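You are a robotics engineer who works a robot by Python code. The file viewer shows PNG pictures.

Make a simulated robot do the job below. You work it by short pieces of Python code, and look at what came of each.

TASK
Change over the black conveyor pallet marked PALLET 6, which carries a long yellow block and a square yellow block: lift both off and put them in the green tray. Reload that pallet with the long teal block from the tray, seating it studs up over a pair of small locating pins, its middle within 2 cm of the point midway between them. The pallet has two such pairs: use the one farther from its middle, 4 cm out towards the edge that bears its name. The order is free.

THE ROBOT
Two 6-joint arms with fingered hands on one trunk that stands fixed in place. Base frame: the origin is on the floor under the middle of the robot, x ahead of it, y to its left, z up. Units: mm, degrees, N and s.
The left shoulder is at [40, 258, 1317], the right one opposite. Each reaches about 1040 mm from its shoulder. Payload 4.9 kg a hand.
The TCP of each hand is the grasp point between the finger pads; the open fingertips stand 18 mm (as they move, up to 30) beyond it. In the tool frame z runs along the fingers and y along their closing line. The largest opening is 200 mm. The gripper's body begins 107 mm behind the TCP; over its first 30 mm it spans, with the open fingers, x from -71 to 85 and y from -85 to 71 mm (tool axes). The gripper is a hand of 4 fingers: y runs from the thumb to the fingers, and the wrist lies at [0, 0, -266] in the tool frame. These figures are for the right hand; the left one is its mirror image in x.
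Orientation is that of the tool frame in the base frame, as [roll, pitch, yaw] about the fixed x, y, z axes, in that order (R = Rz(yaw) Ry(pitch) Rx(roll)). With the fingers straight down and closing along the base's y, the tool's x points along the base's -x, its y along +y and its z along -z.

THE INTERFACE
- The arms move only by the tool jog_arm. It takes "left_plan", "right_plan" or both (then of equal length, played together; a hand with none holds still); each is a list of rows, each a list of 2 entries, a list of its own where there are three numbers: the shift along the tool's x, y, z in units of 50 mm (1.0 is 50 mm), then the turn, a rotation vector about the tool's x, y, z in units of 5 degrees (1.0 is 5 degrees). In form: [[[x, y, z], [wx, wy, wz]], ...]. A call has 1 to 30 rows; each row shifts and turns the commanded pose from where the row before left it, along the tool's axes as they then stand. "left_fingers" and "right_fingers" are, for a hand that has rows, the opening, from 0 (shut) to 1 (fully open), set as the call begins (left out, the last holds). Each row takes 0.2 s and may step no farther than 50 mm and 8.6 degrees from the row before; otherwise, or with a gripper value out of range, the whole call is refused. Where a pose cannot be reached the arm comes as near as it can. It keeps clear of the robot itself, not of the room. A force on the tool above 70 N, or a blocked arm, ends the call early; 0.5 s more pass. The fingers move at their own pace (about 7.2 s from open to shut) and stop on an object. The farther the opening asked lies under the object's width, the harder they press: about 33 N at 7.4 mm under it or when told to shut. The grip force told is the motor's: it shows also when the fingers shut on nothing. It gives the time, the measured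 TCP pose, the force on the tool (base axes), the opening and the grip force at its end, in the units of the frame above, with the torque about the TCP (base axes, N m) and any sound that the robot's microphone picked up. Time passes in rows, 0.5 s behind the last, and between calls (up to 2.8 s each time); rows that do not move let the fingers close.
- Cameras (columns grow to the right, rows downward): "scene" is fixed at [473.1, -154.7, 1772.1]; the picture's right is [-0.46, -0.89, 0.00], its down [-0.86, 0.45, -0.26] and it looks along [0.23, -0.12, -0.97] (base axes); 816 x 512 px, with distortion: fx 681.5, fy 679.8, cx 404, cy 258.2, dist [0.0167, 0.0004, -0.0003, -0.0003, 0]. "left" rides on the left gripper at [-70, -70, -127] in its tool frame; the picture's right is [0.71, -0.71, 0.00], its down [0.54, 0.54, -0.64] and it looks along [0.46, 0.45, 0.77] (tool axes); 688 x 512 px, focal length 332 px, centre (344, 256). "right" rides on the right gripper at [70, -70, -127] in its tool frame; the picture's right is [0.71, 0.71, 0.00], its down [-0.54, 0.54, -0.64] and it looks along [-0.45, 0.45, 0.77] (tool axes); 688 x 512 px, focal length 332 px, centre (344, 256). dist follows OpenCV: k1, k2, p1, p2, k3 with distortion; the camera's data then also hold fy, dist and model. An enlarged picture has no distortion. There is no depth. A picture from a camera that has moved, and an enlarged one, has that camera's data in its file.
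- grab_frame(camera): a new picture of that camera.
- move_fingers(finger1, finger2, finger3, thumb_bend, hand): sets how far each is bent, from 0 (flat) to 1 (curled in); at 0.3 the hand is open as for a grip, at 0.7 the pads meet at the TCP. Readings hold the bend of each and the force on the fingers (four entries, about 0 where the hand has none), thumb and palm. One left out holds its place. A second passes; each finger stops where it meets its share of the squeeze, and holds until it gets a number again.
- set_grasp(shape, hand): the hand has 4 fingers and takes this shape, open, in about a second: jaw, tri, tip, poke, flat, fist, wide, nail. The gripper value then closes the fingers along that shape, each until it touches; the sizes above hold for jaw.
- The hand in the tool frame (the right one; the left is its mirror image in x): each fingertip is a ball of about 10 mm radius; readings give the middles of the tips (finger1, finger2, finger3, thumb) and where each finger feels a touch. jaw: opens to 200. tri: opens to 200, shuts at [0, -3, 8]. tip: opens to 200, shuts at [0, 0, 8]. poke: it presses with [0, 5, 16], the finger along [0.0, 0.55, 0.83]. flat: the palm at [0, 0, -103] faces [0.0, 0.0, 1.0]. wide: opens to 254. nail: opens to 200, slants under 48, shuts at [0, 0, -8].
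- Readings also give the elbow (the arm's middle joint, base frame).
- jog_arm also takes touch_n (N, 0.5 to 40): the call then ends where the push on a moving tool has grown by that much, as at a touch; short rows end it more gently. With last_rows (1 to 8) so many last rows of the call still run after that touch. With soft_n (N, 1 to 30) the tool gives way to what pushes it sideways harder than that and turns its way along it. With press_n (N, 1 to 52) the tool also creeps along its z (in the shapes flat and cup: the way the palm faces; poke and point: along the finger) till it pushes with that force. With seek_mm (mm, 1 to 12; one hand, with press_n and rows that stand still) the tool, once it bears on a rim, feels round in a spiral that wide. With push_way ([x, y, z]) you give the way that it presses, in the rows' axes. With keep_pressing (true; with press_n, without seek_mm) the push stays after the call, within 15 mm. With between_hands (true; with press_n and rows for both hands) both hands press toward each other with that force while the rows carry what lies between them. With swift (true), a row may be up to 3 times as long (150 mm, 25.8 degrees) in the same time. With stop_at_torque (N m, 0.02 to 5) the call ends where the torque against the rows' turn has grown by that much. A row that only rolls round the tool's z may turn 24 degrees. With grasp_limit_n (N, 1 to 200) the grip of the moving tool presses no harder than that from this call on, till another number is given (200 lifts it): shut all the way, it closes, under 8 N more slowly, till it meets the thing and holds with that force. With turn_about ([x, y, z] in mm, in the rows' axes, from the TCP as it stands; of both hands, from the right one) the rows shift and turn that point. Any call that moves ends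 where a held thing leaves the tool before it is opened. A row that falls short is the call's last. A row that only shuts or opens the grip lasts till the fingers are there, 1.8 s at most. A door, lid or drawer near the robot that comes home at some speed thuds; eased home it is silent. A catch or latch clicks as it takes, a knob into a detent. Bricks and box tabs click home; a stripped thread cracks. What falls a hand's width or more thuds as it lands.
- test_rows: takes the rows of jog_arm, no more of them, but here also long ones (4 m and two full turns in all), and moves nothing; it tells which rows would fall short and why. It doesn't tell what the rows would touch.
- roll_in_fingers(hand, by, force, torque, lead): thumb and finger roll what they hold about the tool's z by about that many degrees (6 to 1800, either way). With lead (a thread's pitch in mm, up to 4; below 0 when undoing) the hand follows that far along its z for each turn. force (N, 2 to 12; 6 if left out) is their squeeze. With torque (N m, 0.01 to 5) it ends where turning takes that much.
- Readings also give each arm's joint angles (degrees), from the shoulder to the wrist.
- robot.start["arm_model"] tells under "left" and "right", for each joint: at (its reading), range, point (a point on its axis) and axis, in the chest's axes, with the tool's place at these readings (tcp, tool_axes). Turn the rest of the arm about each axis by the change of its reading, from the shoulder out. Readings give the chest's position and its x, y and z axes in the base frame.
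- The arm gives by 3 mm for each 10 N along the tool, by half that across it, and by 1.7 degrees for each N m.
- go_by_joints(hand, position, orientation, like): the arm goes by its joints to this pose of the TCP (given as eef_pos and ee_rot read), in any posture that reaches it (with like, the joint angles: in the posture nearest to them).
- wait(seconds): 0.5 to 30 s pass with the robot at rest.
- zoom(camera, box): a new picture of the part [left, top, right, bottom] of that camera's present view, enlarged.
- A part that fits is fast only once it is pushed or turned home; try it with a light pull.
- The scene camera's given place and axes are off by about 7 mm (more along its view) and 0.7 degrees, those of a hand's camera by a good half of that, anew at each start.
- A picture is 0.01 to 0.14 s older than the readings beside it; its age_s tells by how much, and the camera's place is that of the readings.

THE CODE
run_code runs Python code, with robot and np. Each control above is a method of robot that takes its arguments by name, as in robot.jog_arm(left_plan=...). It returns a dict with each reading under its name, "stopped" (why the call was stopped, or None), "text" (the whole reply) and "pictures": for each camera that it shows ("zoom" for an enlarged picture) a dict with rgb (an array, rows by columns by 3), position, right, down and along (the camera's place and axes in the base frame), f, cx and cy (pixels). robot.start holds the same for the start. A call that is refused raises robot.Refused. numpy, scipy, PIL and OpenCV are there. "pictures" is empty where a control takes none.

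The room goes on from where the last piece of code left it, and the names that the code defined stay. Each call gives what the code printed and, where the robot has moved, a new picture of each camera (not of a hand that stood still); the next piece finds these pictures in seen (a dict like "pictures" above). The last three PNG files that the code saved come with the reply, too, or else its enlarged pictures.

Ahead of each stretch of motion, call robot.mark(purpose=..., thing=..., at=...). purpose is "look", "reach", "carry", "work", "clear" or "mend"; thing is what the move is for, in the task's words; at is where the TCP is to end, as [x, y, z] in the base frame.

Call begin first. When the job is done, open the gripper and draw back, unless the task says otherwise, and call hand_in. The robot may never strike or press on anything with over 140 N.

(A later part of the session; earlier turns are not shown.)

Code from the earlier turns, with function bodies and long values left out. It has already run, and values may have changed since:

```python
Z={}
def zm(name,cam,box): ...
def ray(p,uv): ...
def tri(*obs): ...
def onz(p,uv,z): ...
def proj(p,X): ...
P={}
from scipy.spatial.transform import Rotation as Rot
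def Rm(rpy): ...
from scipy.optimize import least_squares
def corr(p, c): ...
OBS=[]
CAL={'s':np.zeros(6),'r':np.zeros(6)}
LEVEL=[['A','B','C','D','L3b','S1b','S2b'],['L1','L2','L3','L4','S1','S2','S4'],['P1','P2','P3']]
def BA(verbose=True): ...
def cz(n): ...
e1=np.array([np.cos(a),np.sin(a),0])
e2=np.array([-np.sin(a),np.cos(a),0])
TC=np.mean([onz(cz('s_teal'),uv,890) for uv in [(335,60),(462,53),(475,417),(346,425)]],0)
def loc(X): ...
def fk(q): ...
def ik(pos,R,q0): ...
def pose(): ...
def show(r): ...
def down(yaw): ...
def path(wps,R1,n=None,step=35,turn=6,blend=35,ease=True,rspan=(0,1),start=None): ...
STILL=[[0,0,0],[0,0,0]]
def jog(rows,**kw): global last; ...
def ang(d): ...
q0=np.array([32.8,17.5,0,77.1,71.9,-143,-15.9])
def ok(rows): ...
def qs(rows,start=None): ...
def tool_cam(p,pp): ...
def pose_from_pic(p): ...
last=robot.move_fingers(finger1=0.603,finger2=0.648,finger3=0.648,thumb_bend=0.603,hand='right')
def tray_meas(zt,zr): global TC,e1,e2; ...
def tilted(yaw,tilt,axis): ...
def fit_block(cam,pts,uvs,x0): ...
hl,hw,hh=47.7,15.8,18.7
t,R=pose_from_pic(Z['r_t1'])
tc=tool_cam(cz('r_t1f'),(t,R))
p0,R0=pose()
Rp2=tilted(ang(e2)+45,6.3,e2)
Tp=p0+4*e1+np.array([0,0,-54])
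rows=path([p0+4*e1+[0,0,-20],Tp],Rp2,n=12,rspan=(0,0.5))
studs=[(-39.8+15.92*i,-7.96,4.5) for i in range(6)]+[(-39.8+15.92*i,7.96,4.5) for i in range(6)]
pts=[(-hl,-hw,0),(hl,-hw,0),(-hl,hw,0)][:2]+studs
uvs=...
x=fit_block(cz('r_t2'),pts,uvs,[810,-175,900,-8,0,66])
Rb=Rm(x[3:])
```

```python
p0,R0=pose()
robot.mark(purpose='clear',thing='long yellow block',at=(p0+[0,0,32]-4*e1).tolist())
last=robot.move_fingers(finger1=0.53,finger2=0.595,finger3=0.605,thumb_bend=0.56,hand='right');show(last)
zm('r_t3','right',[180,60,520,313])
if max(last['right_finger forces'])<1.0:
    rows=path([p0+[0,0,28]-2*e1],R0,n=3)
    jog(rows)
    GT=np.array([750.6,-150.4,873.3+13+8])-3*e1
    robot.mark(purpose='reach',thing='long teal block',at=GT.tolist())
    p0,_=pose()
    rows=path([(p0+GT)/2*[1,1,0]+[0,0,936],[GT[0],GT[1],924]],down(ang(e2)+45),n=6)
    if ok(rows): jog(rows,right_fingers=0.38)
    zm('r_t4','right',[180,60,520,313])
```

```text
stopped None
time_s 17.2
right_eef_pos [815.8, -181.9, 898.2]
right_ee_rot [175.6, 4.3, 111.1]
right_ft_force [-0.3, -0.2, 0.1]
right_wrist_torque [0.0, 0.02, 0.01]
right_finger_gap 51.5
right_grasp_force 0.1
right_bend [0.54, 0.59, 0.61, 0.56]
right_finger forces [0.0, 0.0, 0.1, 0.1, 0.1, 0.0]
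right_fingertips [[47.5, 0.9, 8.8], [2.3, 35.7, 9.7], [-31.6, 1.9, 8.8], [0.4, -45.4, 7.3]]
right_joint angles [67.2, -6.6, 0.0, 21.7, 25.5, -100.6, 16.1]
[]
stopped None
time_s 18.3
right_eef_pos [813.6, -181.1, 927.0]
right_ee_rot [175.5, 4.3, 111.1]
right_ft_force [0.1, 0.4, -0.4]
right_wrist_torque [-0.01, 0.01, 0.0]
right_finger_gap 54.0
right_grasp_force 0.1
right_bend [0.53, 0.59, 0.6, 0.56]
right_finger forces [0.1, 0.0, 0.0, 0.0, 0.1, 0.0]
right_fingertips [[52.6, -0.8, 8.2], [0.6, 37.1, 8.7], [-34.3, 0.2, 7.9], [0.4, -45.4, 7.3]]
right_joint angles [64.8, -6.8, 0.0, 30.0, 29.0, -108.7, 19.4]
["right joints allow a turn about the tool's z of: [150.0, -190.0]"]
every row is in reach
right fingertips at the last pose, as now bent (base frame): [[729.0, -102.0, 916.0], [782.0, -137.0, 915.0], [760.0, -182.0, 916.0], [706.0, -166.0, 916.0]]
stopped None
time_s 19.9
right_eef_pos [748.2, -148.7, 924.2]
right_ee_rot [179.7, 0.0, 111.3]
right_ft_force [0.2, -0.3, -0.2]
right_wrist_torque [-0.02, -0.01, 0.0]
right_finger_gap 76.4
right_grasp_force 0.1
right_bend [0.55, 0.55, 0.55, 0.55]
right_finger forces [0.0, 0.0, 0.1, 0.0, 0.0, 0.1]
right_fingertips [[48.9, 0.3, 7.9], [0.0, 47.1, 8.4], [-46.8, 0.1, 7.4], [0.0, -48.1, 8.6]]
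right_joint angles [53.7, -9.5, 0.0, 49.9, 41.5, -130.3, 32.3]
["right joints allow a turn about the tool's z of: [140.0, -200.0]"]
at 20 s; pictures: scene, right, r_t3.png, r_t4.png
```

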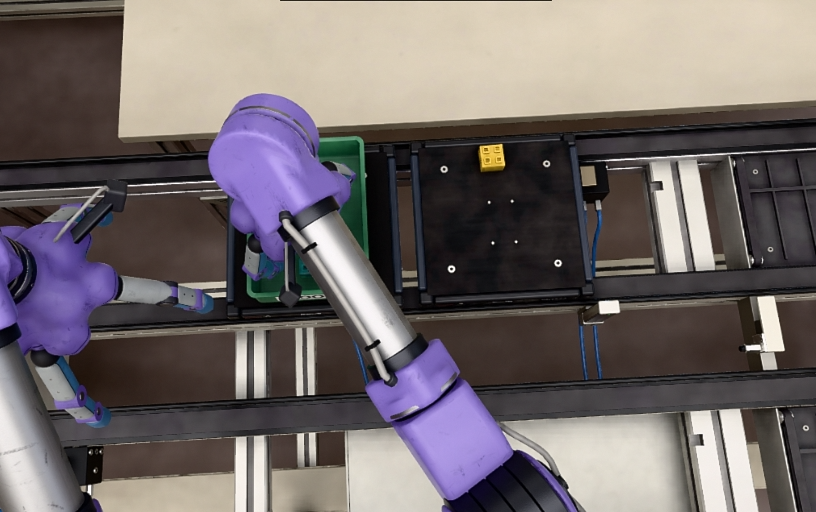

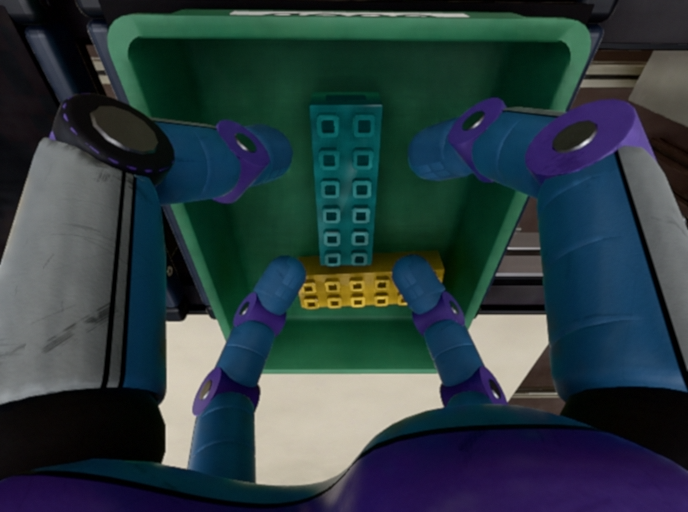

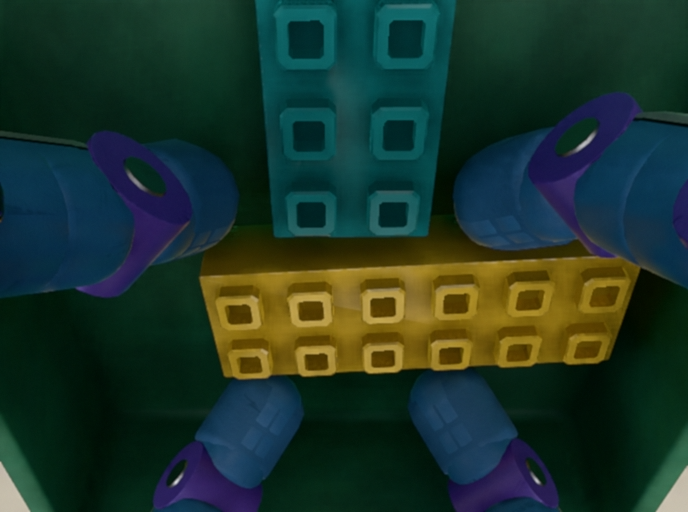

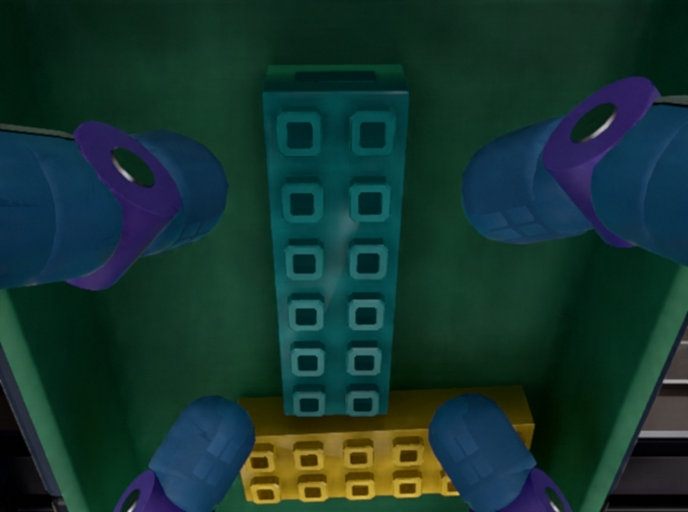

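```python
xt=fit_block(cz('r_t4'),[(hl,hw,0),(hl,-hw,0),(-hl,hw,0),(-hl,-hw,0)]+studs,[(387,414),(284,415),(409,92),(263,92)]+[(298.5,134),(302,203.5),(304,263.5),(306,316.5),(308,362.5),(309.5,403.5)]+[(372.5,134),(370,203.5),(368,263.5),(366,316),(364,362),(363,403)],[750,-150,893,0,0,-24])
t,R=pose_from_pic(Z['r_t4']);print(t,pose()[0])
p0,_=pose()
GT=xt[:3]-2*e1+[0,0,-18.7+13.5+8];print(GT)
robot.mark(purpose='reach',thing='long teal block',at=GT.tolist())
rows=path([GT+(p0-t)/2],down(xt[5]+135),n=6)
if np.linalg.norm(GT-[748.5,-149.5,895])<4 and ok(rows):
    jog(rows,touch_n=4)
    if last['stopped'] is None:
        jog([STILL]*5,right_fingers=0.23,grasp_limit_n=12)
zm('r_t5','right',[180,80,520,333])
```

```text
fit [ 750.  -150.   892.5    0.4    0.8  -23.4] res 1.45807403159057
[ 750.  -149.4  923.4] [ 748.2 -148.7  924.2]
[ 748.2 -149.2  895.3]
every row is in reach
right fingertips at the last pose, as now bent (base frame): [[729.0, -106.0, 888.0], [791.0, -133.0, 887.0], [764.0, -194.0, 888.0], [702.0, -168.0, 888.0]]
stopped None
time_s 21.5
right_eef_pos [748.1, -150.3, 896.9]
right_ee_rot [-179.7, 0.2, 111.3]
right_ft_force [-0.7, 0.9, -0.1]
right_wrist_torque [0.01, -0.02, 0.02]
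right_finger_gap 76.4
right_grasp_force 0.0
right_bend [0.55, 0.55, 0.55, 0.55]
right_finger forces [0.0, 0.1, 0.0, 0.1, 0.0, 0.0]
right_fingertips [[48.9, 0.3, 7.9], [0.0, 47.1, 8.4], [-46.8, 0.1, 7.4], [0.0, -48.1, 8.6]]
right_joint angles [52.9, -9.4, 0.0, 47.3, 38.3, -125.7, 29.5]
["right joints allow a turn about the tool's z of: [140.0, -200.0]"]
stopped None
time_s 23.2
right_eef_pos [748.1, -150.3, 897.1]
right_ee_rot [-179.8, 0.2, 111.3]
right_ft_force [-0.5, -0.7, -0.4]
right_wrist_torque [-0.01, -0.01, 0.01]
right_finger_gap 48.8
right_grasp_force 12.1
right_bend [0.62, 0.63, 0.63, 0.61]
right_finger forces [12.4, 8.8, 9.8, 0.0, 11.3, 0.0]
right_fingertips [[31.6, 3.9, 6.5], [3.1, 29.0, 4.1], [-28.5, -2.9, 6.6], [-0.2, -30.1, 5.7]]
right_joint angles [52.9, -9.4, 0.0, 47.4, 38.3, -125.8, 29.4]
["right joints allow a turn about the tool's z of: [140.0, -200.0]"]
at 23 s; pictures: scene, right, r_t5.png
```

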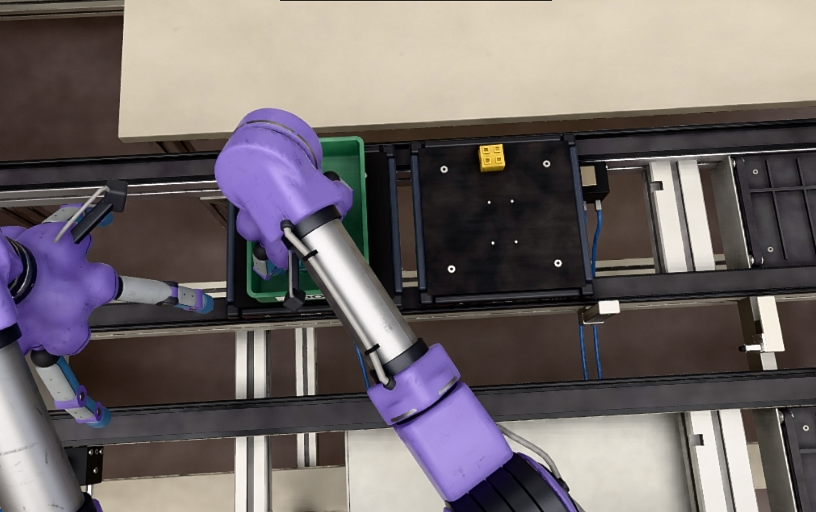

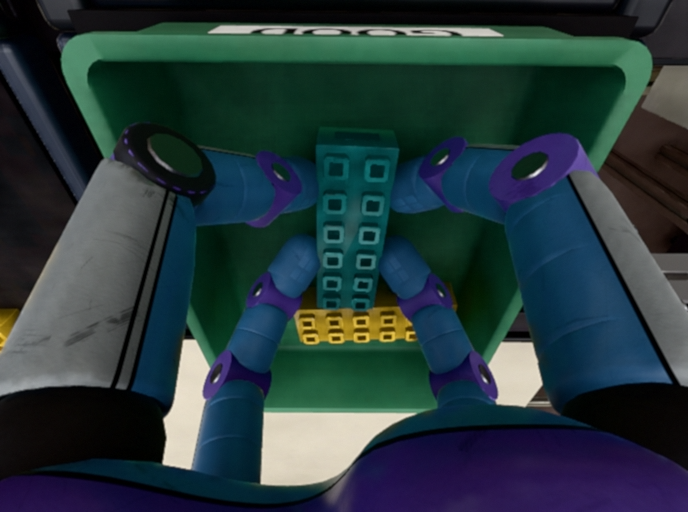

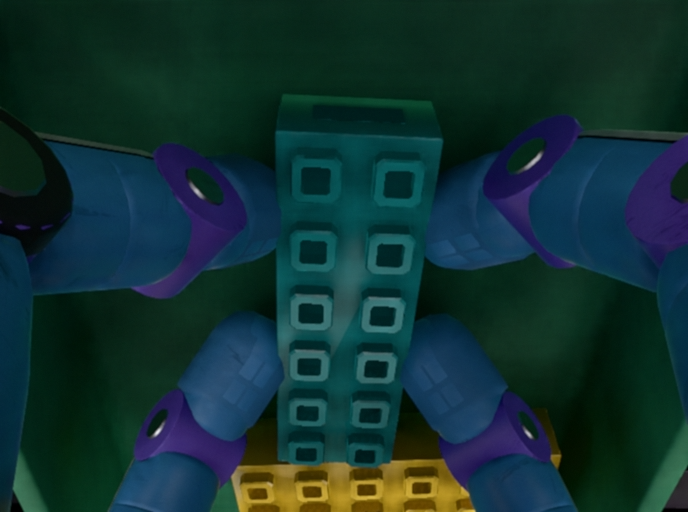

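```python
zm('r_t6','right',[180,80,520,333])
TP=[(hl,hw,0),(hl,-hw,0),(-hl,hw,0),(-hl,-hw,0),(-hl,hw,-hh),(-hl,-hw,-hh)]+studs
uv6=[(391,464),(277,461),(442,139),(276,131),(432,101),(281,94)]+[(315.5,181),(313.5,253),(311,315),(310,367),(308,413),(306,453)]+[(399,184.5),(390,256.5),(382.5,317),(376,369),(370.5,414.5),(365,455)]
xt=fit_block(cz('r_t5'),TP,uv6,[750,-150,893,0,0,-24])
t,R=pose_from_pic(Z['r_t5']);bT=R.T@(xt[:3]-t);RT=R.T@Rm(xt[3:]);print('in tool',bT,last['right_touch'])
zpin=P['P3'][2]
pins=[onz(cz('s_pins'),uv,zpin) for uv in [(319,133.5),(456,126.5),(480.5,370),(341.5,377.5)]];print(pins,P['P1'],P['P2'],P['P3'])
mid=np.mean([P[k] for k in 'ABCD'],0);M=(pins[2]+pins[3])/2
print('pallet middle',mid,'target',M,(M-mid)@e1,((pins[0]+pins[1])/2-mid)@e1,ang(pins[3]-pins[2]))
zp=mid[2];pyaw=ang(P['A']+P['D']-P['B']-P['C']);print(pyaw)
Rg=Rm([0,0,pyaw])@RT.T;print(Rot.from_matrix(Rg).as_euler('xyz',degrees=True))
Tg=np.array([M[0],M[1],zp+hh])-Rg@bT;print(Tg)
p0,_=pose()
rows=path([p0+[0,0,62],[715,-280,957],[660,-360,920],Tg+[0,0,18]],Rg,n=22,rspan=(0.14,0.95));qs(rows);ok(rows)
```

```text
fit [ 755.1 -153.5  895.1   -0.1    0.9  -26.5] res 1.4142598582375854
in tool [-3.9  5.4  0.8] [[26.3, -0.8, 6.1], [-0.7, 23.5, 4.4], [-24.6, 1.9, 6.1], [5.2, -25.3, 6.2]]
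[array([ 691.1, -395.1,  867.4]), array([ 677.8, -424.3,  867.4]), array([ 623.9, -400. ,  867.4]), array([ 637.1, -370.8,  867.4])] [ 691.2 -395.2  867.4] [ 678.1 -424.5  867.5] [ 624.1 -400.1  867.4]
pallet middle [ 668.7 -400.3  862.7] target [ 630.5 -385.4  867.4] -41.002101917613125 18.16739709000613 65.6825937398035
65.78372873166941
[ 179.5    0.7 -156.3]
[ 629.1 -391.9  882.1]
[(48, -127, 0), (49, -129, 0), (50, -132, 0), (51, -134, 0), (53, -138, 0), (56, -141, 0), (58, -143, 0), (60, -145, 0), (62, -147, 0), (64, -148, 0), (66, -150, 0), (68, -151, 0), (70, -153, 0), (72, -153, 0), (74, -154, 0), (76, -154, 0), (77, -154, 0), (79, -154, 0), (80, -153, 0), (81, -153, 0), (82, -152, 0), (83, -152, 0)]
every row is in reach
right fingertips at the last pose, as now bent (base frame): [[599.0, -401.0, 892.0], [614.0, -367.0, 894.0], [656.0, -383.0, 893.0], [641.0, -419.0, 892.0]]
at 23 s; pictures: scene, r_t6.png
```

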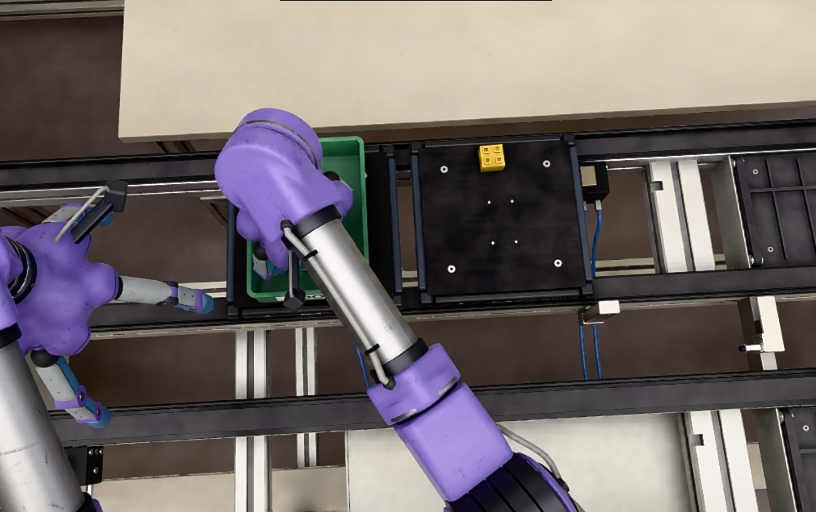

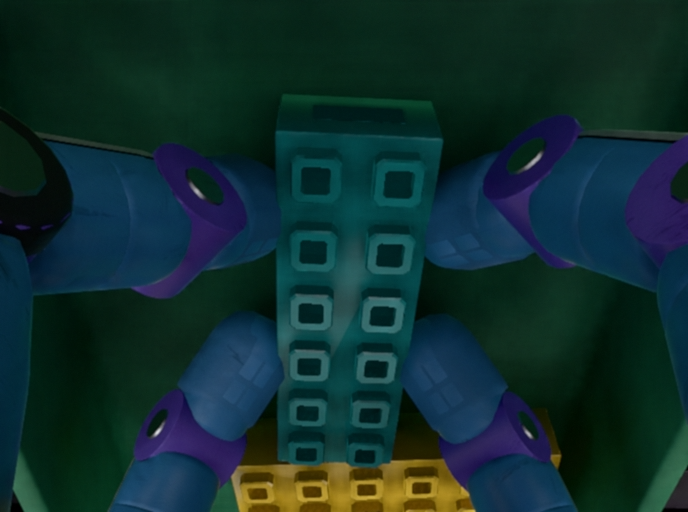

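```python
robot.mark(purpose='carry',thing='long teal block',at=Tg.tolist())
rows=path([p0+[0,0,64]-3*e1,[715,-280,958],[660,-360,920],Tg+[0,0,18]],Rg,n=22,rspan=(0.14,0.95))
if ok(rows): jog(rows)
zm('r_p1','right',[180,80,520,333])
zm('s_p1','scene',[436,190,572,275])
```

```text
every row is in reach
right fingertips at the last pose, as now bent (base frame): [[599.0, -401.0, 892.0], [614.0, -367.0, 894.0], [656.0, -383.0, 893.0], [641.0, -420.0, 892.0]]
stopped None
time_s 28.1
right_eef_pos [629.3, -393.5, 898.5]
right_ee_rot [179.3, 0.7, -156.4]
right_ft_force [0.4, 0.3, -0.1]
right_wrist_torque [-0.02, 0.01, 0.0]
right_finger_gap 48.7
right_grasp_force 11.2
right_bend [0.62, 0.63, 0.63, 0.61]
right_finger forces [13.3, 10.4, 11.5, 0.0, 12.2, 0.1]
right_fingertips [[31.1, 4.2, 7.3], [2.8, 30.5, 5.4], [-28.5, -2.9, 6.6], [-0.2, -30.1, 5.7]]
right_joint angles [31.3, 17.7, 0.0, 82.6, 80.2, -150.9, -53.1]
["right joints allow a turn about the tool's z of: [220.0, -120.0]"]
at 28 s; pictures: scene, right, r_p1.png, s_p1.png
```

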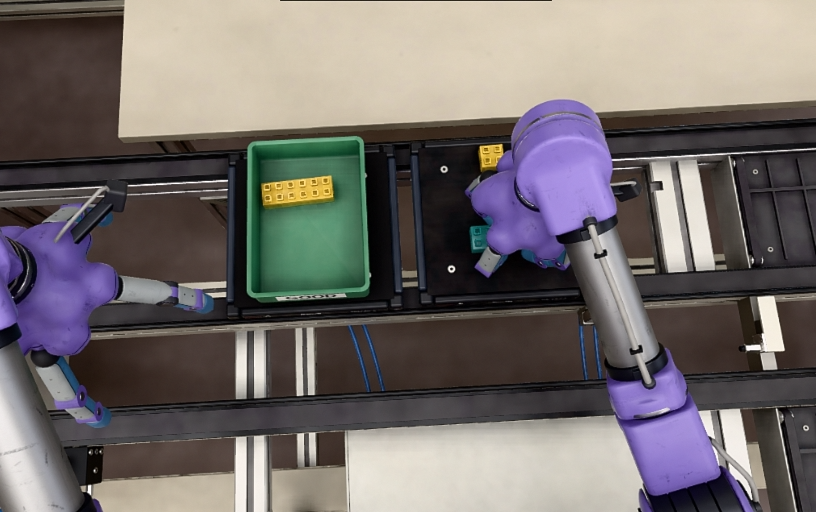

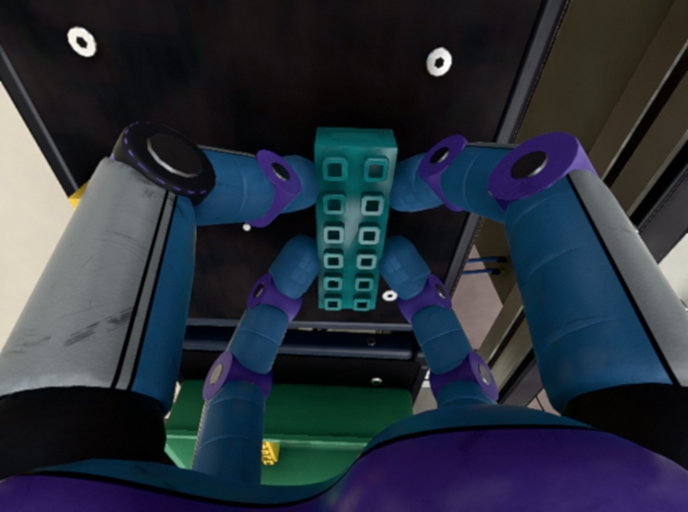

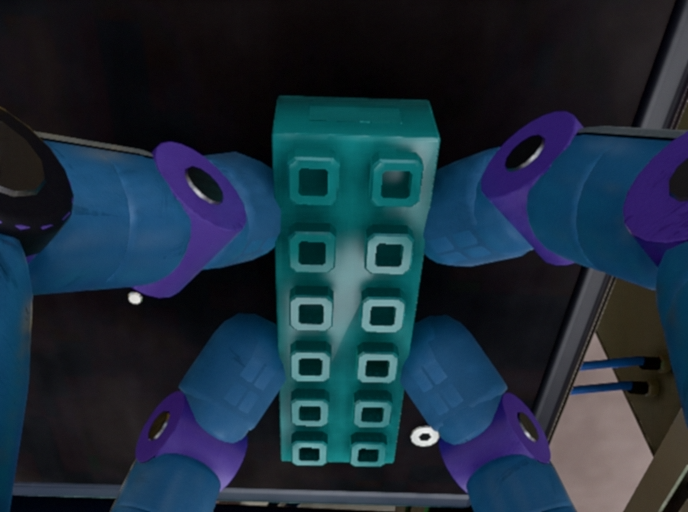

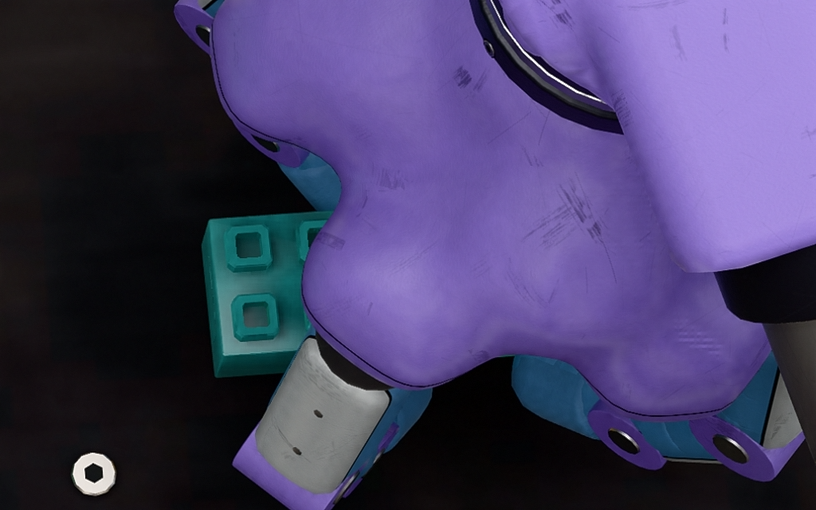

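```python
Z['r_p1f']=seen['right']
def blob(p,uv,r):
    g=p['rgb'].astype(float).min(2);u,v=int(uv[0]),int(uv[1]);s=g[v-r:v+r+1,u-r:u+r+1]>130
    from scipy.ndimage import binary_fill_holes
    s=binary_fill_holes(s);yy,xx=np.nonzero(s);return (xx.mean()+u-r+.5,yy.mean()+v-r+.5)
ob=[('r_p1f','B',blob(Z['r_p1f'],(82,42),22)),('r_p1f','C',blob(Z['r_p1f'],(439,62),22)),('r_p1','D',blob(Z['r_p1'],(425,436),16)),('r_p1','P1',blob(Z['r_p1'],(135,298),11))]
print(ob)
def f(c):
    return np.concatenate([(proj(corr(Z[n],c),P[k])-uv)/(0.5 if n[-1]=='f' else 1) for n,k,uv in ob]+[(c-CAL['r'])/np.array([2,2,2,.3,.3,.3])])
s=least_squares(f,CAL['r']);print(np.round(s.x-CAL['r'],2).tolist(),s.fun)
cam=corr(Z['r_p1'],s.x)
uv7=[(394,464),(281,461),(440,139),(273,134),(430,100),(277,96)]+[(313,182),(312,254),(311.5,315.5),(311,367),(310,413),(309,453)]+[(396,184),(389,256),(383,317),(377.5,369),(373,414),(368,454)]
xt=fit_block(cam,TP,uv7,[630,-385,898,0,0,66])
d=xt[:3]-M;print('off',d@e1,d@e2,'bottom above pallet',xt[2]-hh-zp)
Rb=Rm(xt[3:])
for c,uv in [((hl,-hw,0),(210,219)),((hl,hw,0),(223,355))]:print(proj(cz('s_p1'),xt[:3]+Rb@np.array(c)),uv)
```

```text
[('r_p1f', 'B', (np.float64(82.01088777219431), np.float64(41.73450586264657))), ('r_p1f', 'C', (np.float64(439.62115384615385), np.float64(62.04615384615384))), ('r_p1', 'D', (np.float64(424.73708920187795), np.float64(436.69483568075117))), ('r_p1', 'P1', (np.float64(134.89473684210526), np.float64(298.3157894736842)))]
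[-0.08, 0.42, 0.52, -0.0, 0.0, -0.04] [-0.3 -0.4 -0.5  0.5  0.6  0.1  0.6 -0.1 -0.   0.2  0.3 -0.   0.  -0.1]
fit [ 631.8 -386.1  898.4    0.2    0.2   66.8] res 2.0627172811950345
off 1.4813595521442808 -0.12227713868919608 bottom above pallet 16.996388609420364
[209.6 218.5] (210, 219)
[223.7 354.6] (223, 355)
at 28 s; pictures: none, as the robot has not moved
```

```python
p0,R0=pose();t_h,_=pose_from_pic(Z['r_p1']);print(p0,t_h)
dR=Rot.from_euler('z',-1.0,degrees=True).as_matrix()
sh=np.array([-d[0],-d[1],0])
Tg=p0+sh+[0,0,-19.5]
robot.mark(purpose='carry',thing='long teal block',at=Tg.tolist())
rows=path([p0+sh+[0,0,-7],Tg],dR@R0,n=10,rspan=(0,0.4))
jog(rows,touch_n=4)
zm('r_p2','right',[180,80,520,333])
zm('s_p2','scene',[436,190,572,275])
print(pose_from_pic(Z['r_p2'])[0])
for c in [(hl,-hw,0),(hl,hw,0),(hl,hw,-hh)]:print(proj(cz('s_p2'),np.array([M[0],M[1],zp+hh])+Rm([0,0,pyaw])@np.array(c)))
```

```text
[ 629.3 -393.5  898.5] [ 630.2 -393.4  899.3]
stopped stopped in row 10 (right hand): the force on the tool changed by as much as was asked; the commanded pose now lies on the row's line, as far along as the tool got
time_s 30.9
right_eef_pos [628.4, -392.0, 881.6]
right_ee_rot [179.3, 0.7, -156.9]
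right_ft_force [0.8, 0.1, 1.1]
right_wrist_torque [0.03, 0.01, 0.03]
right_finger_gap 48.7
right_grasp_force 11.1
right_bend [0.62, 0.63, 0.63, 0.61]
right_finger forces [13.6, 10.6, 12.0, 0.0, 12.1, 0.0]
right_fingertips [[31.1, 4.2, 7.3], [2.8, 30.5, 5.4], [-28.5, -2.9, 6.6], [-0.2, -30.1, 5.7]]
right_joint angles [30.1, 17.4, 0.0, 81.9, 76.2, -146.4, -56.4]
["right joints allow a turn about the tool's z of: [220.0, -110.0]", "stopped in row 10 (right hand): the force on the tool changed by as much as was asked; the commanded pose now lies on the row's line, as far along as the tool got"]
[ 627.7 -392.5  880.7]
[203.9 242.6]
[215.1 376.8]
[207.7 397.4]
at 31 s; pictures: scene, right, r_p2.png, s_p2.png
```

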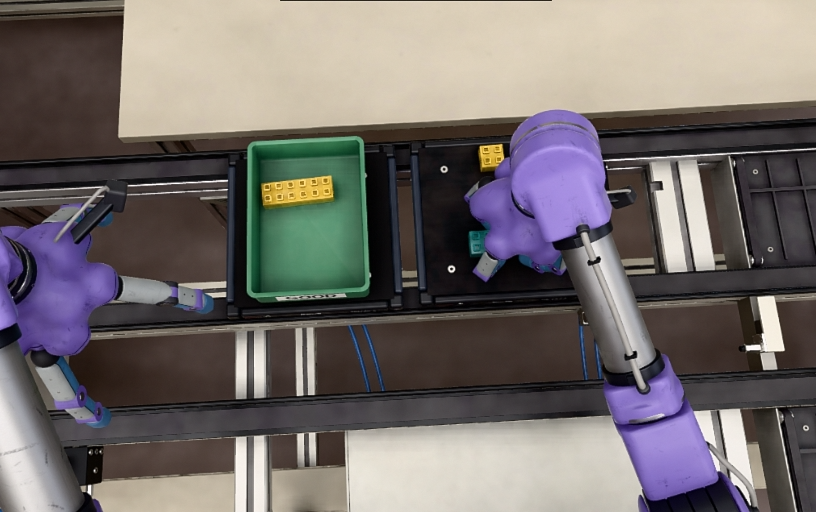

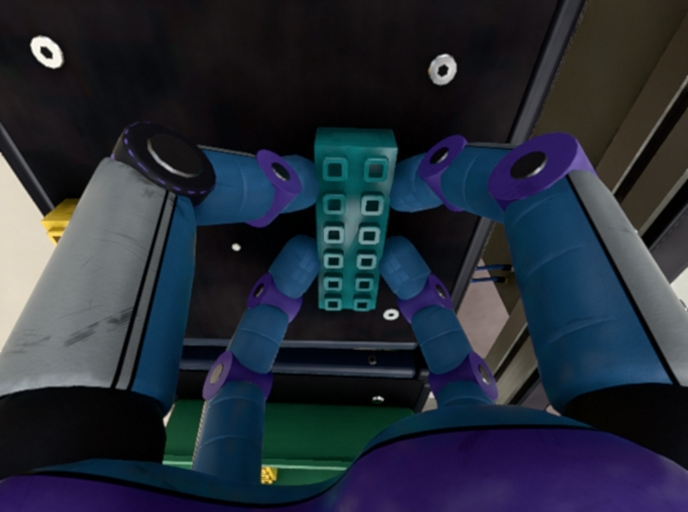

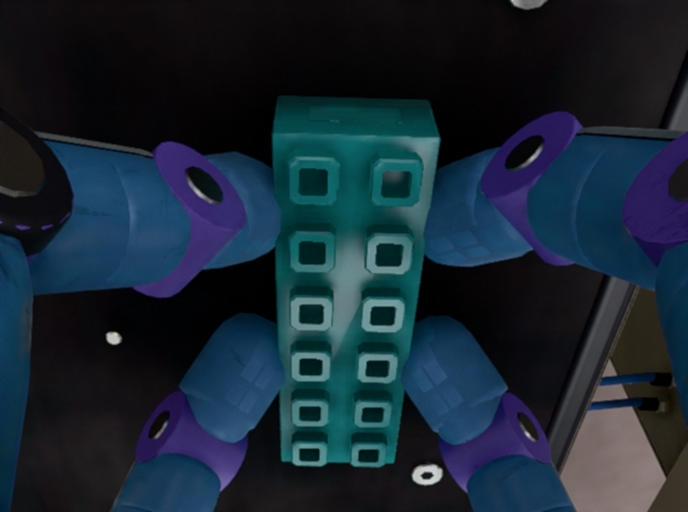

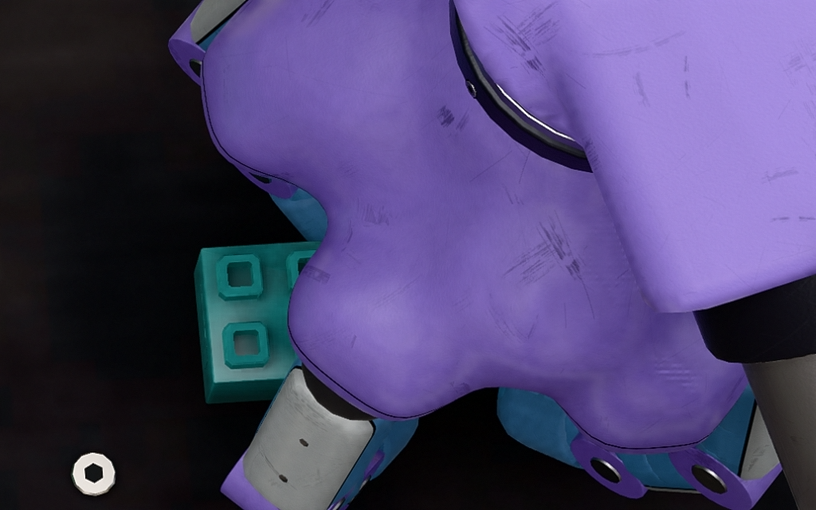

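```python
p0,R0=pose()
robot.mark(purpose='clear',thing='long teal block',at=(p0+[0,0,35]).tolist())
jog([STILL]*2,right_fingers=0.35)
SC=(P['S2']+P['S4'])/2;syaw=(ang(P['S2']-P['S1'])+90+ang(P['S1']-P['S4']))/2;print(SC,syaw)
GS=np.array([SC[0],SC[1],zp+13+8])
if max(last['right_finger forces'])<1:
    robot.mark(purpose='reach',thing='square yellow block',at=GS.tolist())
    rows=path([p0+[0,0,40],GS+[0,0,42],GS+[0,0,26]],down(syaw),n=14,blend=16,rspan=(0.17,0.92));qs(rows)
    if ok(rows): jog(rows)
    zm('r_s1','right',[180,80,520,333])
    zm('s_s1','scene',[436,190,572,275])
```

```text
stopped None
time_s 32.2
right_eef_pos [628.4, -392.0, 881.6]
right_ee_rot [179.3, 0.6, -156.9]
right_ft_force [-0.3, 0.2, 0.6]
right_wrist_torque [0.0, 0.0, 0.0]
right_finger_gap 70.7
right_grasp_force 0.1
right_bend [0.56, 0.56, 0.56, 0.56]
right_finger forces [0.4, 0.1, 0.0, 0.0, 0.1, 0.1]
right_fingertips [[44.5, 1.2, 8.0], [-0.1, 44.8, 7.6], [-45.3, -0.2, 7.8], [0.0, -44.4, 8.3]]
right_joint angles [30.1, 17.3, 0.0, 81.9, 76.1, -146.5, -56.3]
["right joints allow a turn about the tool's z of: [220.0, -110.0]"]
[ 746.2 -429.1  881. ] 157.3521565928584
[(82, -149, 0), (83, -151, 0), (83, -155, 0), (82, -157, 0), (79, -154, 0), (75, -151, 0), (71, -147, 0), (67, -143, 0), (62, -140, 0), (57, -136, 0), (52, -132, 0), (47, -129, 0), (44, -126, 0), (44, -124, 0)]
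every row is in reach
right fingertips at the last pose, as now bent (base frame): [[705.0, -411.0, 900.0], [762.0, -388.0, 900.0], [786.0, -446.0, 900.0], [728.0, -469.0, 900.0]]
stopped None
time_s 35.3
right_eef_pos [743.8, -428.1, 907.5]
right_ee_rot [-179.8, -0.2, 157.4]
right_ft_force [-0.5, 0.9, -0.1]
right_wrist_torque [-0.02, -0.01, 0.01]
right_finger_gap 70.9
right_grasp_force 0.0
right_bend [0.56, 0.56, 0.56, 0.56]
right_finger forces [0.1, 0.1, 0.0, 0.0, 0.0, 0.0]
right_fingertips [[44.3, -0.3, 7.9], [-0.1, 44.8, 7.6], [-45.3, -0.2, 7.8], [0.0, -44.4, 8.3]]
right_joint angles [55.4, 14.4, 0.0, 43.5, 51.5, -124.2, -34.5]
["right joints allow a turn about the tool's z of: [200.0, -130.0]"]
at 35 s; pictures: scene, right, r_s1.png, s_s1.png
```

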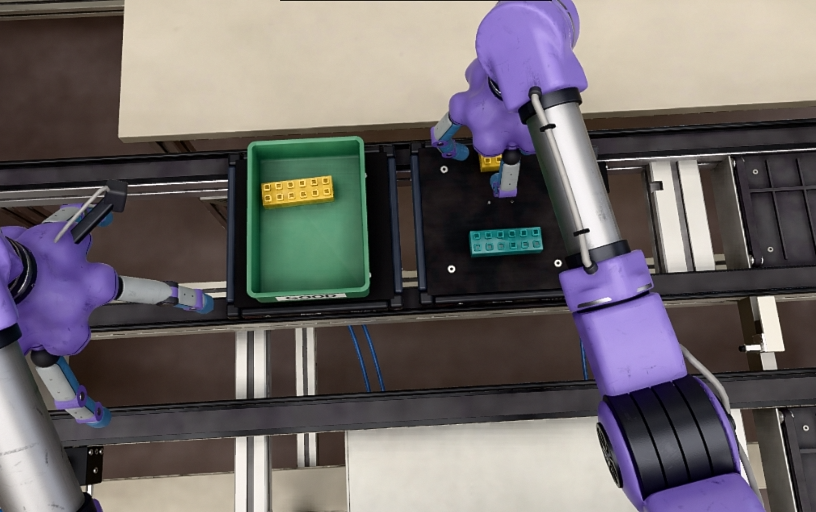

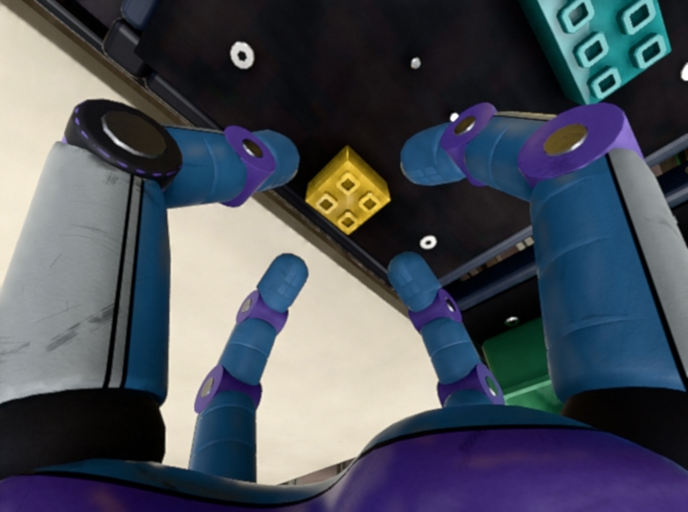

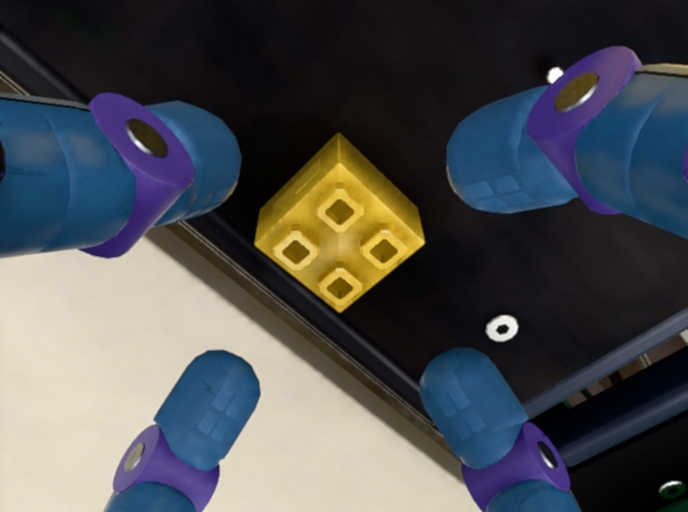

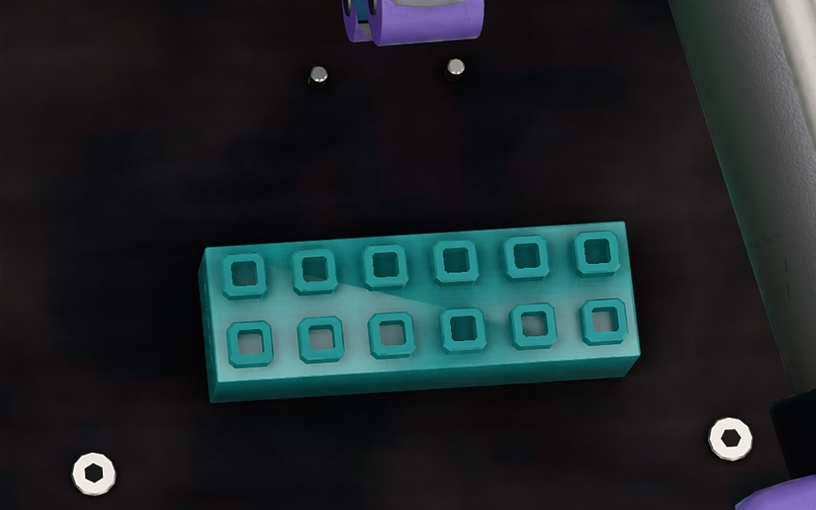

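```python
Z['r_s1f']=seen['right']
cs=[onz(cz('s_s1'),uv,zp+hh) for uv in [(206,247),(625,221),(640,355),(218,381)]];d=np.mean(cs,0)-M;print('teal off',d@e1,d@e2)
print('teal corner',tri((cz('s_s1'),(206,247)),(cz('r_s1f'),(588,107))),tri((cz('s_s1'),(218,381)),(cz('r_s1f'),(672,50))))
cs=[onz(cz('r_s1'),uv,zp+hh) for uv in [(339,162),(426,243),(340,313),(254,245)]];print(np.mean(cs,0),pose_from_pic(Z['r_s1'])[0])
rows=path([GS+[-0.5,0,1]],down(syaw),n=5)
jog(rows,touch_n=4,right_fingers=0.27)
if last['stopped'] is None: jog([STILL]*4,right_fingers=0.12,grasp_limit_n=12)
```

```text
teal off -0.8388923443217834 -0.5483500984764968
teal corner (array([ 662.9, -348.7,  880.1]), [0.6430026644914125, 0.6430026644914331]) (array([ 634.2, -335.8,  880.6]), [0.4189876248852268, 0.41898762488518726])
[ 744.4 -428.2  881.4] [ 745.7 -428.   908.3]
stopped None
time_s 36.8
right_eef_pos [747.1, -428.5, 884.9]
right_ee_rot [179.6, 0.0, 157.2]
right_ft_force [0.0, 0.8, 0.2]
right_wrist_torque [0.01, -0.02, 0.01]
right_finger_gap 53.8
right_grasp_force 0.0
right_bend [0.59, 0.59, 0.6, 0.59]
right_finger forces [0.1, 0.0, 0.0, 0.0, 0.0, 0.1]
right_fingertips [[35.7, 0.8, 8.2], [0.1, 35.9, 8.1], [-35.9, 0.6, 8.1], [0.1, -36.1, 7.8]]
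right_joint angles [55.1, 14.3, 0.0, 40.9, 49.0, -119.2, -37.6]
["right joints allow a turn about the tool's z of: [210.0, -130.0]"]
stopped None
time_s 38.1
right_eef_pos [747.1, -428.6, 884.8]
right_ee_rot [179.6, 0.0, 157.2]
right_ft_force [-1.2, -0.2, 0.5]
right_wrist_torque [-0.01, 0.0, 0.01]
right_finger_gap 32.0
right_grasp_force 8.5
right_bend [0.65, 0.65, 0.65, 0.64]
right_finger forces [6.8, 6.6, 6.1, 0.0, 6.5, 0.0]
right_fingertips [[23.6, -0.3, 7.0], [-0.9, 23.9, 7.5], [-22.6, -0.1, 7.5], [-0.1, -23.3, 6.2]]
right_joint angles [55.0, 14.3, 0.0, 40.9, 49.0, -119.2, -37.6]
["right joints allow a turn about the tool's z of: [210.0, -130.0]"]
at 38 s; pictures: scene, right
```

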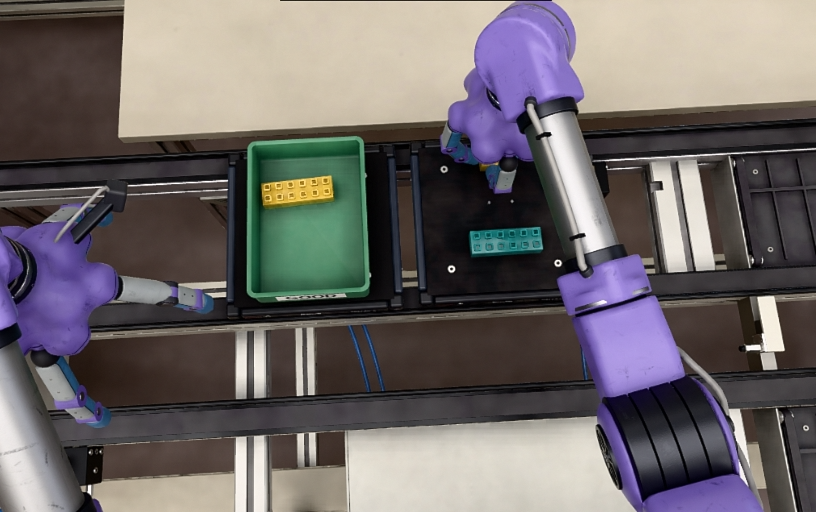

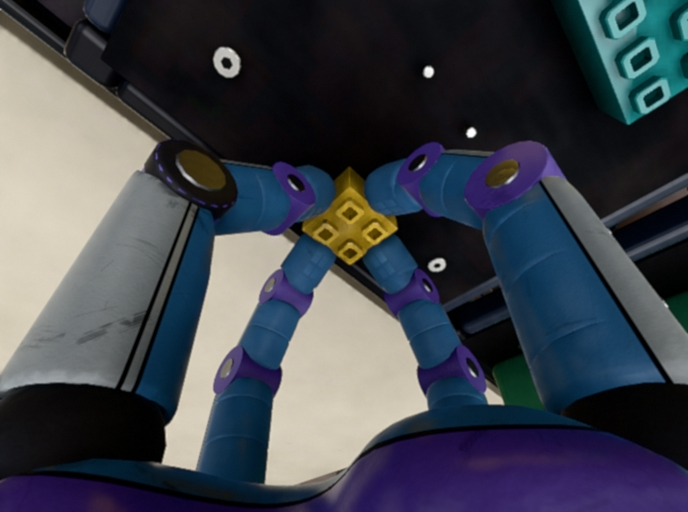

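```python
p0,R0=pose()
Ts=TC-4*e1;Ts[2]=894
robot.mark(purpose='carry',thing='square yellow block',at=Ts.tolist())
Rs=down(ang(e2)+45)
rows=path([p0+[0,0,78],Ts+[0,0,72],Ts+[0,0,12]],Rs,n=19,blend=40,rspan=(0.1,0.8));qs(rows)
if ok(rows):
    jog(rows)
    if last['stopped'] is None and last['right_grasp_force']>4:
        p0,R0=pose()
        jog(path([p0+[0,0,-16]],R0,n=6,ease=False),touch_n=3)
```

```text
[(42, -121, 0), (44, -124, 0), (45, -127, 0), (47, -131, 0), (49, -135, 0), (51, -138, 0), (53, -139, 0), (54, -140, 0), (55, -141, 0), (56, -142, 0), (56, -142, 0), (56, -142, 0), (55, -142, 0), (55, -141, 0), (53, -139, 0), (52, -136, 0), (51, -133, 0), (50, -130, 0), (49, -128, 0)]
every row is in reach
right fingertips at the last pose, as now bent (base frame): [[738.0, -128.0, 899.0], [769.0, -141.0, 899.0], [755.0, -171.0, 899.0], [725.0, -158.0, 899.0]]
stopped None
time_s 42.4
right_eef_pos [745.7, -148.4, 906.1]
right_ee_rot [-180.0, 0.2, 111.3]
right_ft_force [-1.1, -0.1, 0.2]
right_wrist_torque [0.0, -0.01, 0.04]
right_finger_gap 30.1
right_grasp_force 8.6
right_bend [0.65, 0.65, 0.65, 0.64]
right_finger forces [7.1, 6.5, 5.5, 0.1, 7.5, 0.2]
right_fingertips [[23.6, -0.3, 7.0], [-0.9, 23.9, 7.5], [-22.6, -0.1, 7.5], [-0.1, -23.3, 6.2]]
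right_joint angles [52.9, -9.6, 0.0, 48.7, 39.4, -127.6, 30.6]
["right joints allow a turn about the tool's z of: [140.0, -200.0]"]
stopped stopped in row 5 (right hand): the force on the tool changed by as much as was asked; the commanded pose now lies on the row's line, as far along as the tool got
time_s 43.9
right_eef_pos [745.5, -149.6, 897.1]
right_ee_rot [179.9, 0.2, 111.3]
right_ft_force [0.1, -0.8, 0.2]
right_wrist_torque [0.0, 0.02, 0.02]
right_finger_gap 30.6
right_grasp_force 10.3
right_bend [0.65, 0.65, 0.65, 0.64]
right_finger forces [7.5, 7.4, 6.5, 0.1, 8.8, 0.1]
right_fingertips [[23.6, -1.1, 7.1], [-1.2, 23.1, 8.3], [-22.6, -0.1, 7.5], [-0.1, -23.3, 6.2]]
right_joint angles [52.6, -9.5, 0.0, 48.0, 38.4, -125.9, 29.5]
["right joints allow a turn about the tool's z of: [140.0, -200.0]", "stopped in row 5 (right hand): the force on the tool changed by as much as was asked; the commanded pose now lies on the row's line, as far along as the tool got"]
at 44 s; pictures: scene, right
```

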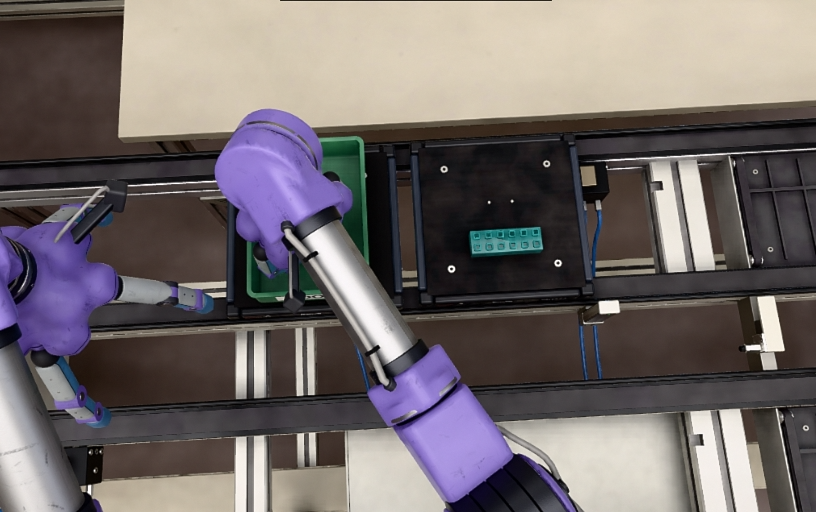

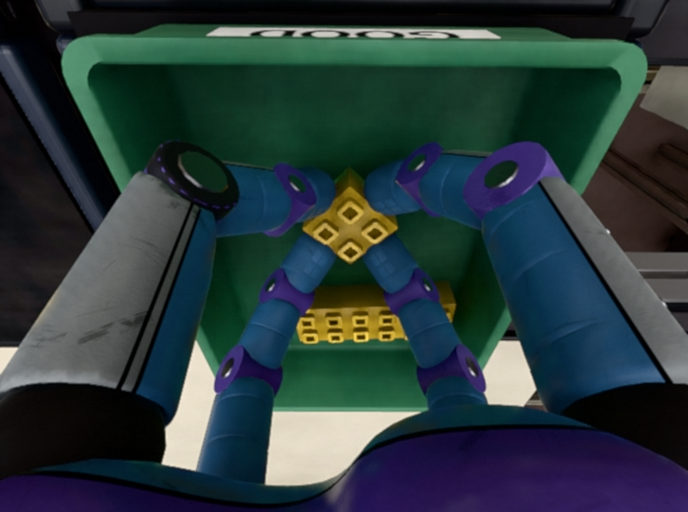

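```python
p0,R0=pose()
E=np.array([752,-190,1030.])
robot.mark(purpose='clear',thing='square yellow block',at=E.tolist())
rows=[STILL]*3+path([p0+[0,0,65]],R0,n=4)
if ok(rows): jog(rows,right_fingers=0.3)
rows=path([E],R0,n=5)
if last['stopped'] is None and ok(rows): jog(rows,right_fingers=0.7)
zm('s_end','scene',[436,190,572,275])
zm('s_end2','scene',[200,100,620,363])
```

```text
every row is in reach
right fingertips at the last pose, as now bent (base frame): [[737.0, -128.0, 955.0], [768.0, -142.0, 954.0], [755.0, -171.0, 955.0], [726.0, -158.0, 955.0]]
stopped None
time_s 46.6
right_eef_pos [746.4, -151.4, 962.3]
right_ee_rot [179.9, 0.2, 111.3]
right_ft_force [0.6, 0.3, 0.0]
right_wrist_torque [-0.03, 0.01, -0.01]
right_finger_gap 60.7
right_grasp_force 0.1
right_bend [0.58, 0.58, 0.58, 0.58]
right_finger forces [0.0, 0.0, 0.0, 0.0, 0.0, 0.0]
right_fingertips [[39.7, -0.4, 7.8], [0.3, 40.1, 7.8], [-40.0, 0.6, 7.7], [0.1, -39.9, 8.4]]
right_joint angles [55.4, -9.7, 0.0, 52.5, 46.8, -138.4, 37.6]
["right joints allow a turn about the tool's z of: [130.0, -210.0]"]
every row is in reach
right fingertips at the last pose, as now bent (base frame): [[738.0, -151.0, 1022.0], [790.0, -174.0, 1022.0], [767.0, -226.0, 1022.0], [715.0, -203.0, 1022.0]]
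stopped None
time_s 48.1
right_eef_pos [755.2, -188.9, 1031.0]
right_ee_rot [179.9, 0.2, 111.3]
right_ft_force [0.4, 0.0, -0.3]
right_wrist_torque [-0.01, -0.02, -0.01]
right_finger_gap 139.1
right_grasp_force 0.0
right_bend [0.42, 0.42, 0.42, 0.43]
right_finger forces [0.0, 0.0, 0.0, 0.1, 0.0, 0.0]
right_fingertips [[79.2, 0.1, 8.5], [-0.3, 78.7, 8.6], [-79.6, 0.5, 8.3], [-0.6, -78.4, 7.5]]
right_joint angles [60.7, -6.3, 0.0, 53.3, 59.3, -151.3, 45.6]
["right joints allow a turn about the tool's z of: [120.0, -210.0]"]
at 48 s; pictures: scene, right, s_end.png, s_end2.png
```

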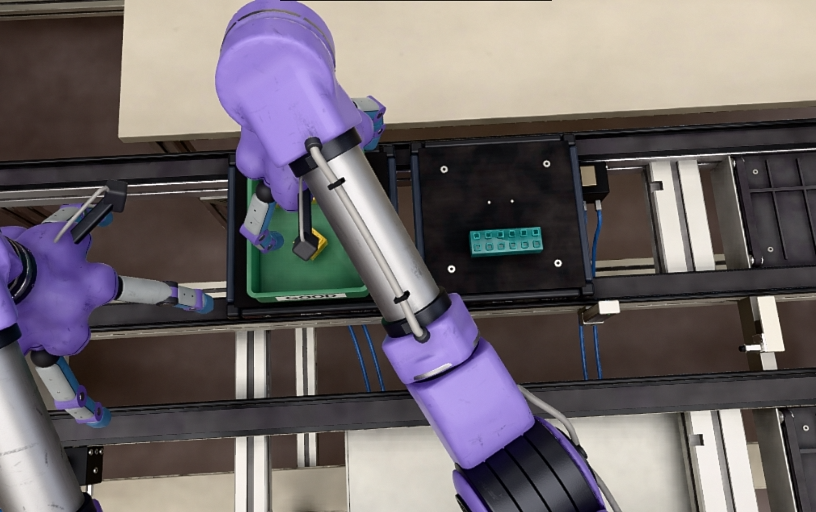

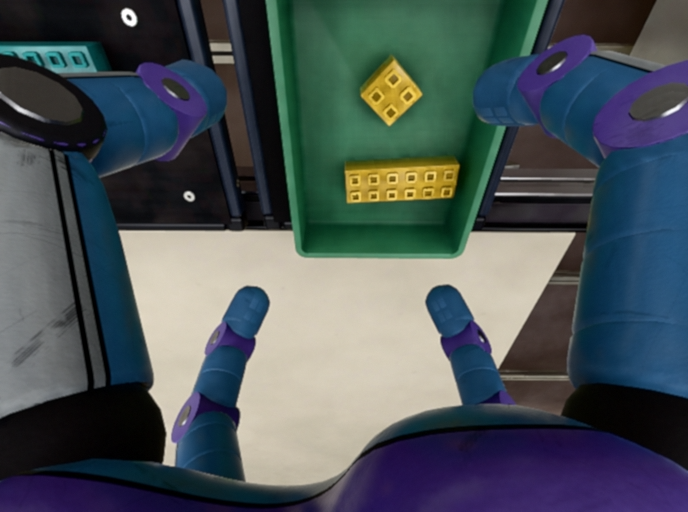

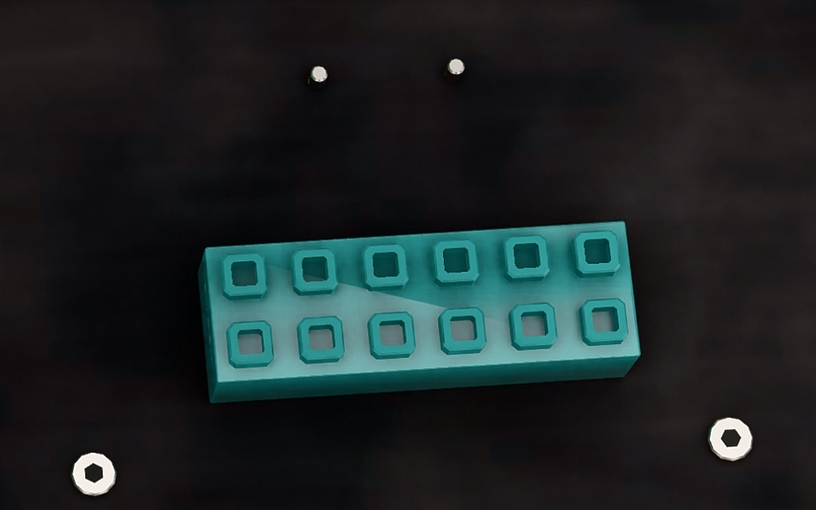

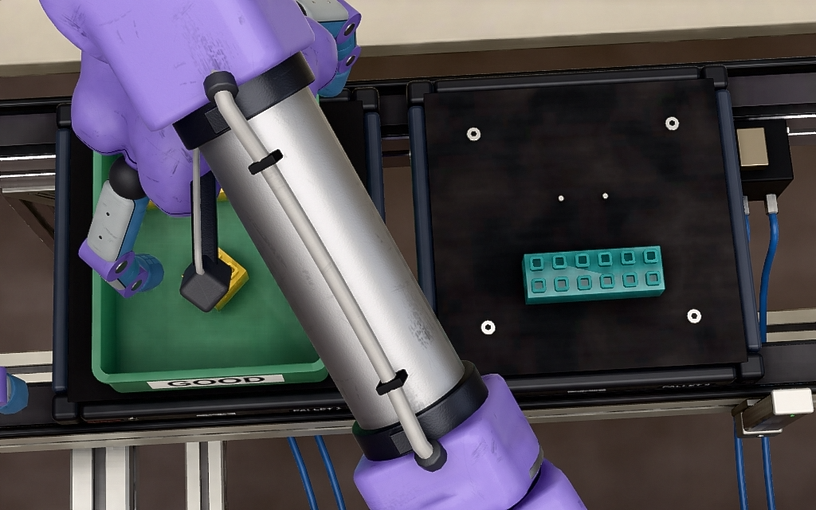

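Request:
hand_in()

```text
Handed in.
```

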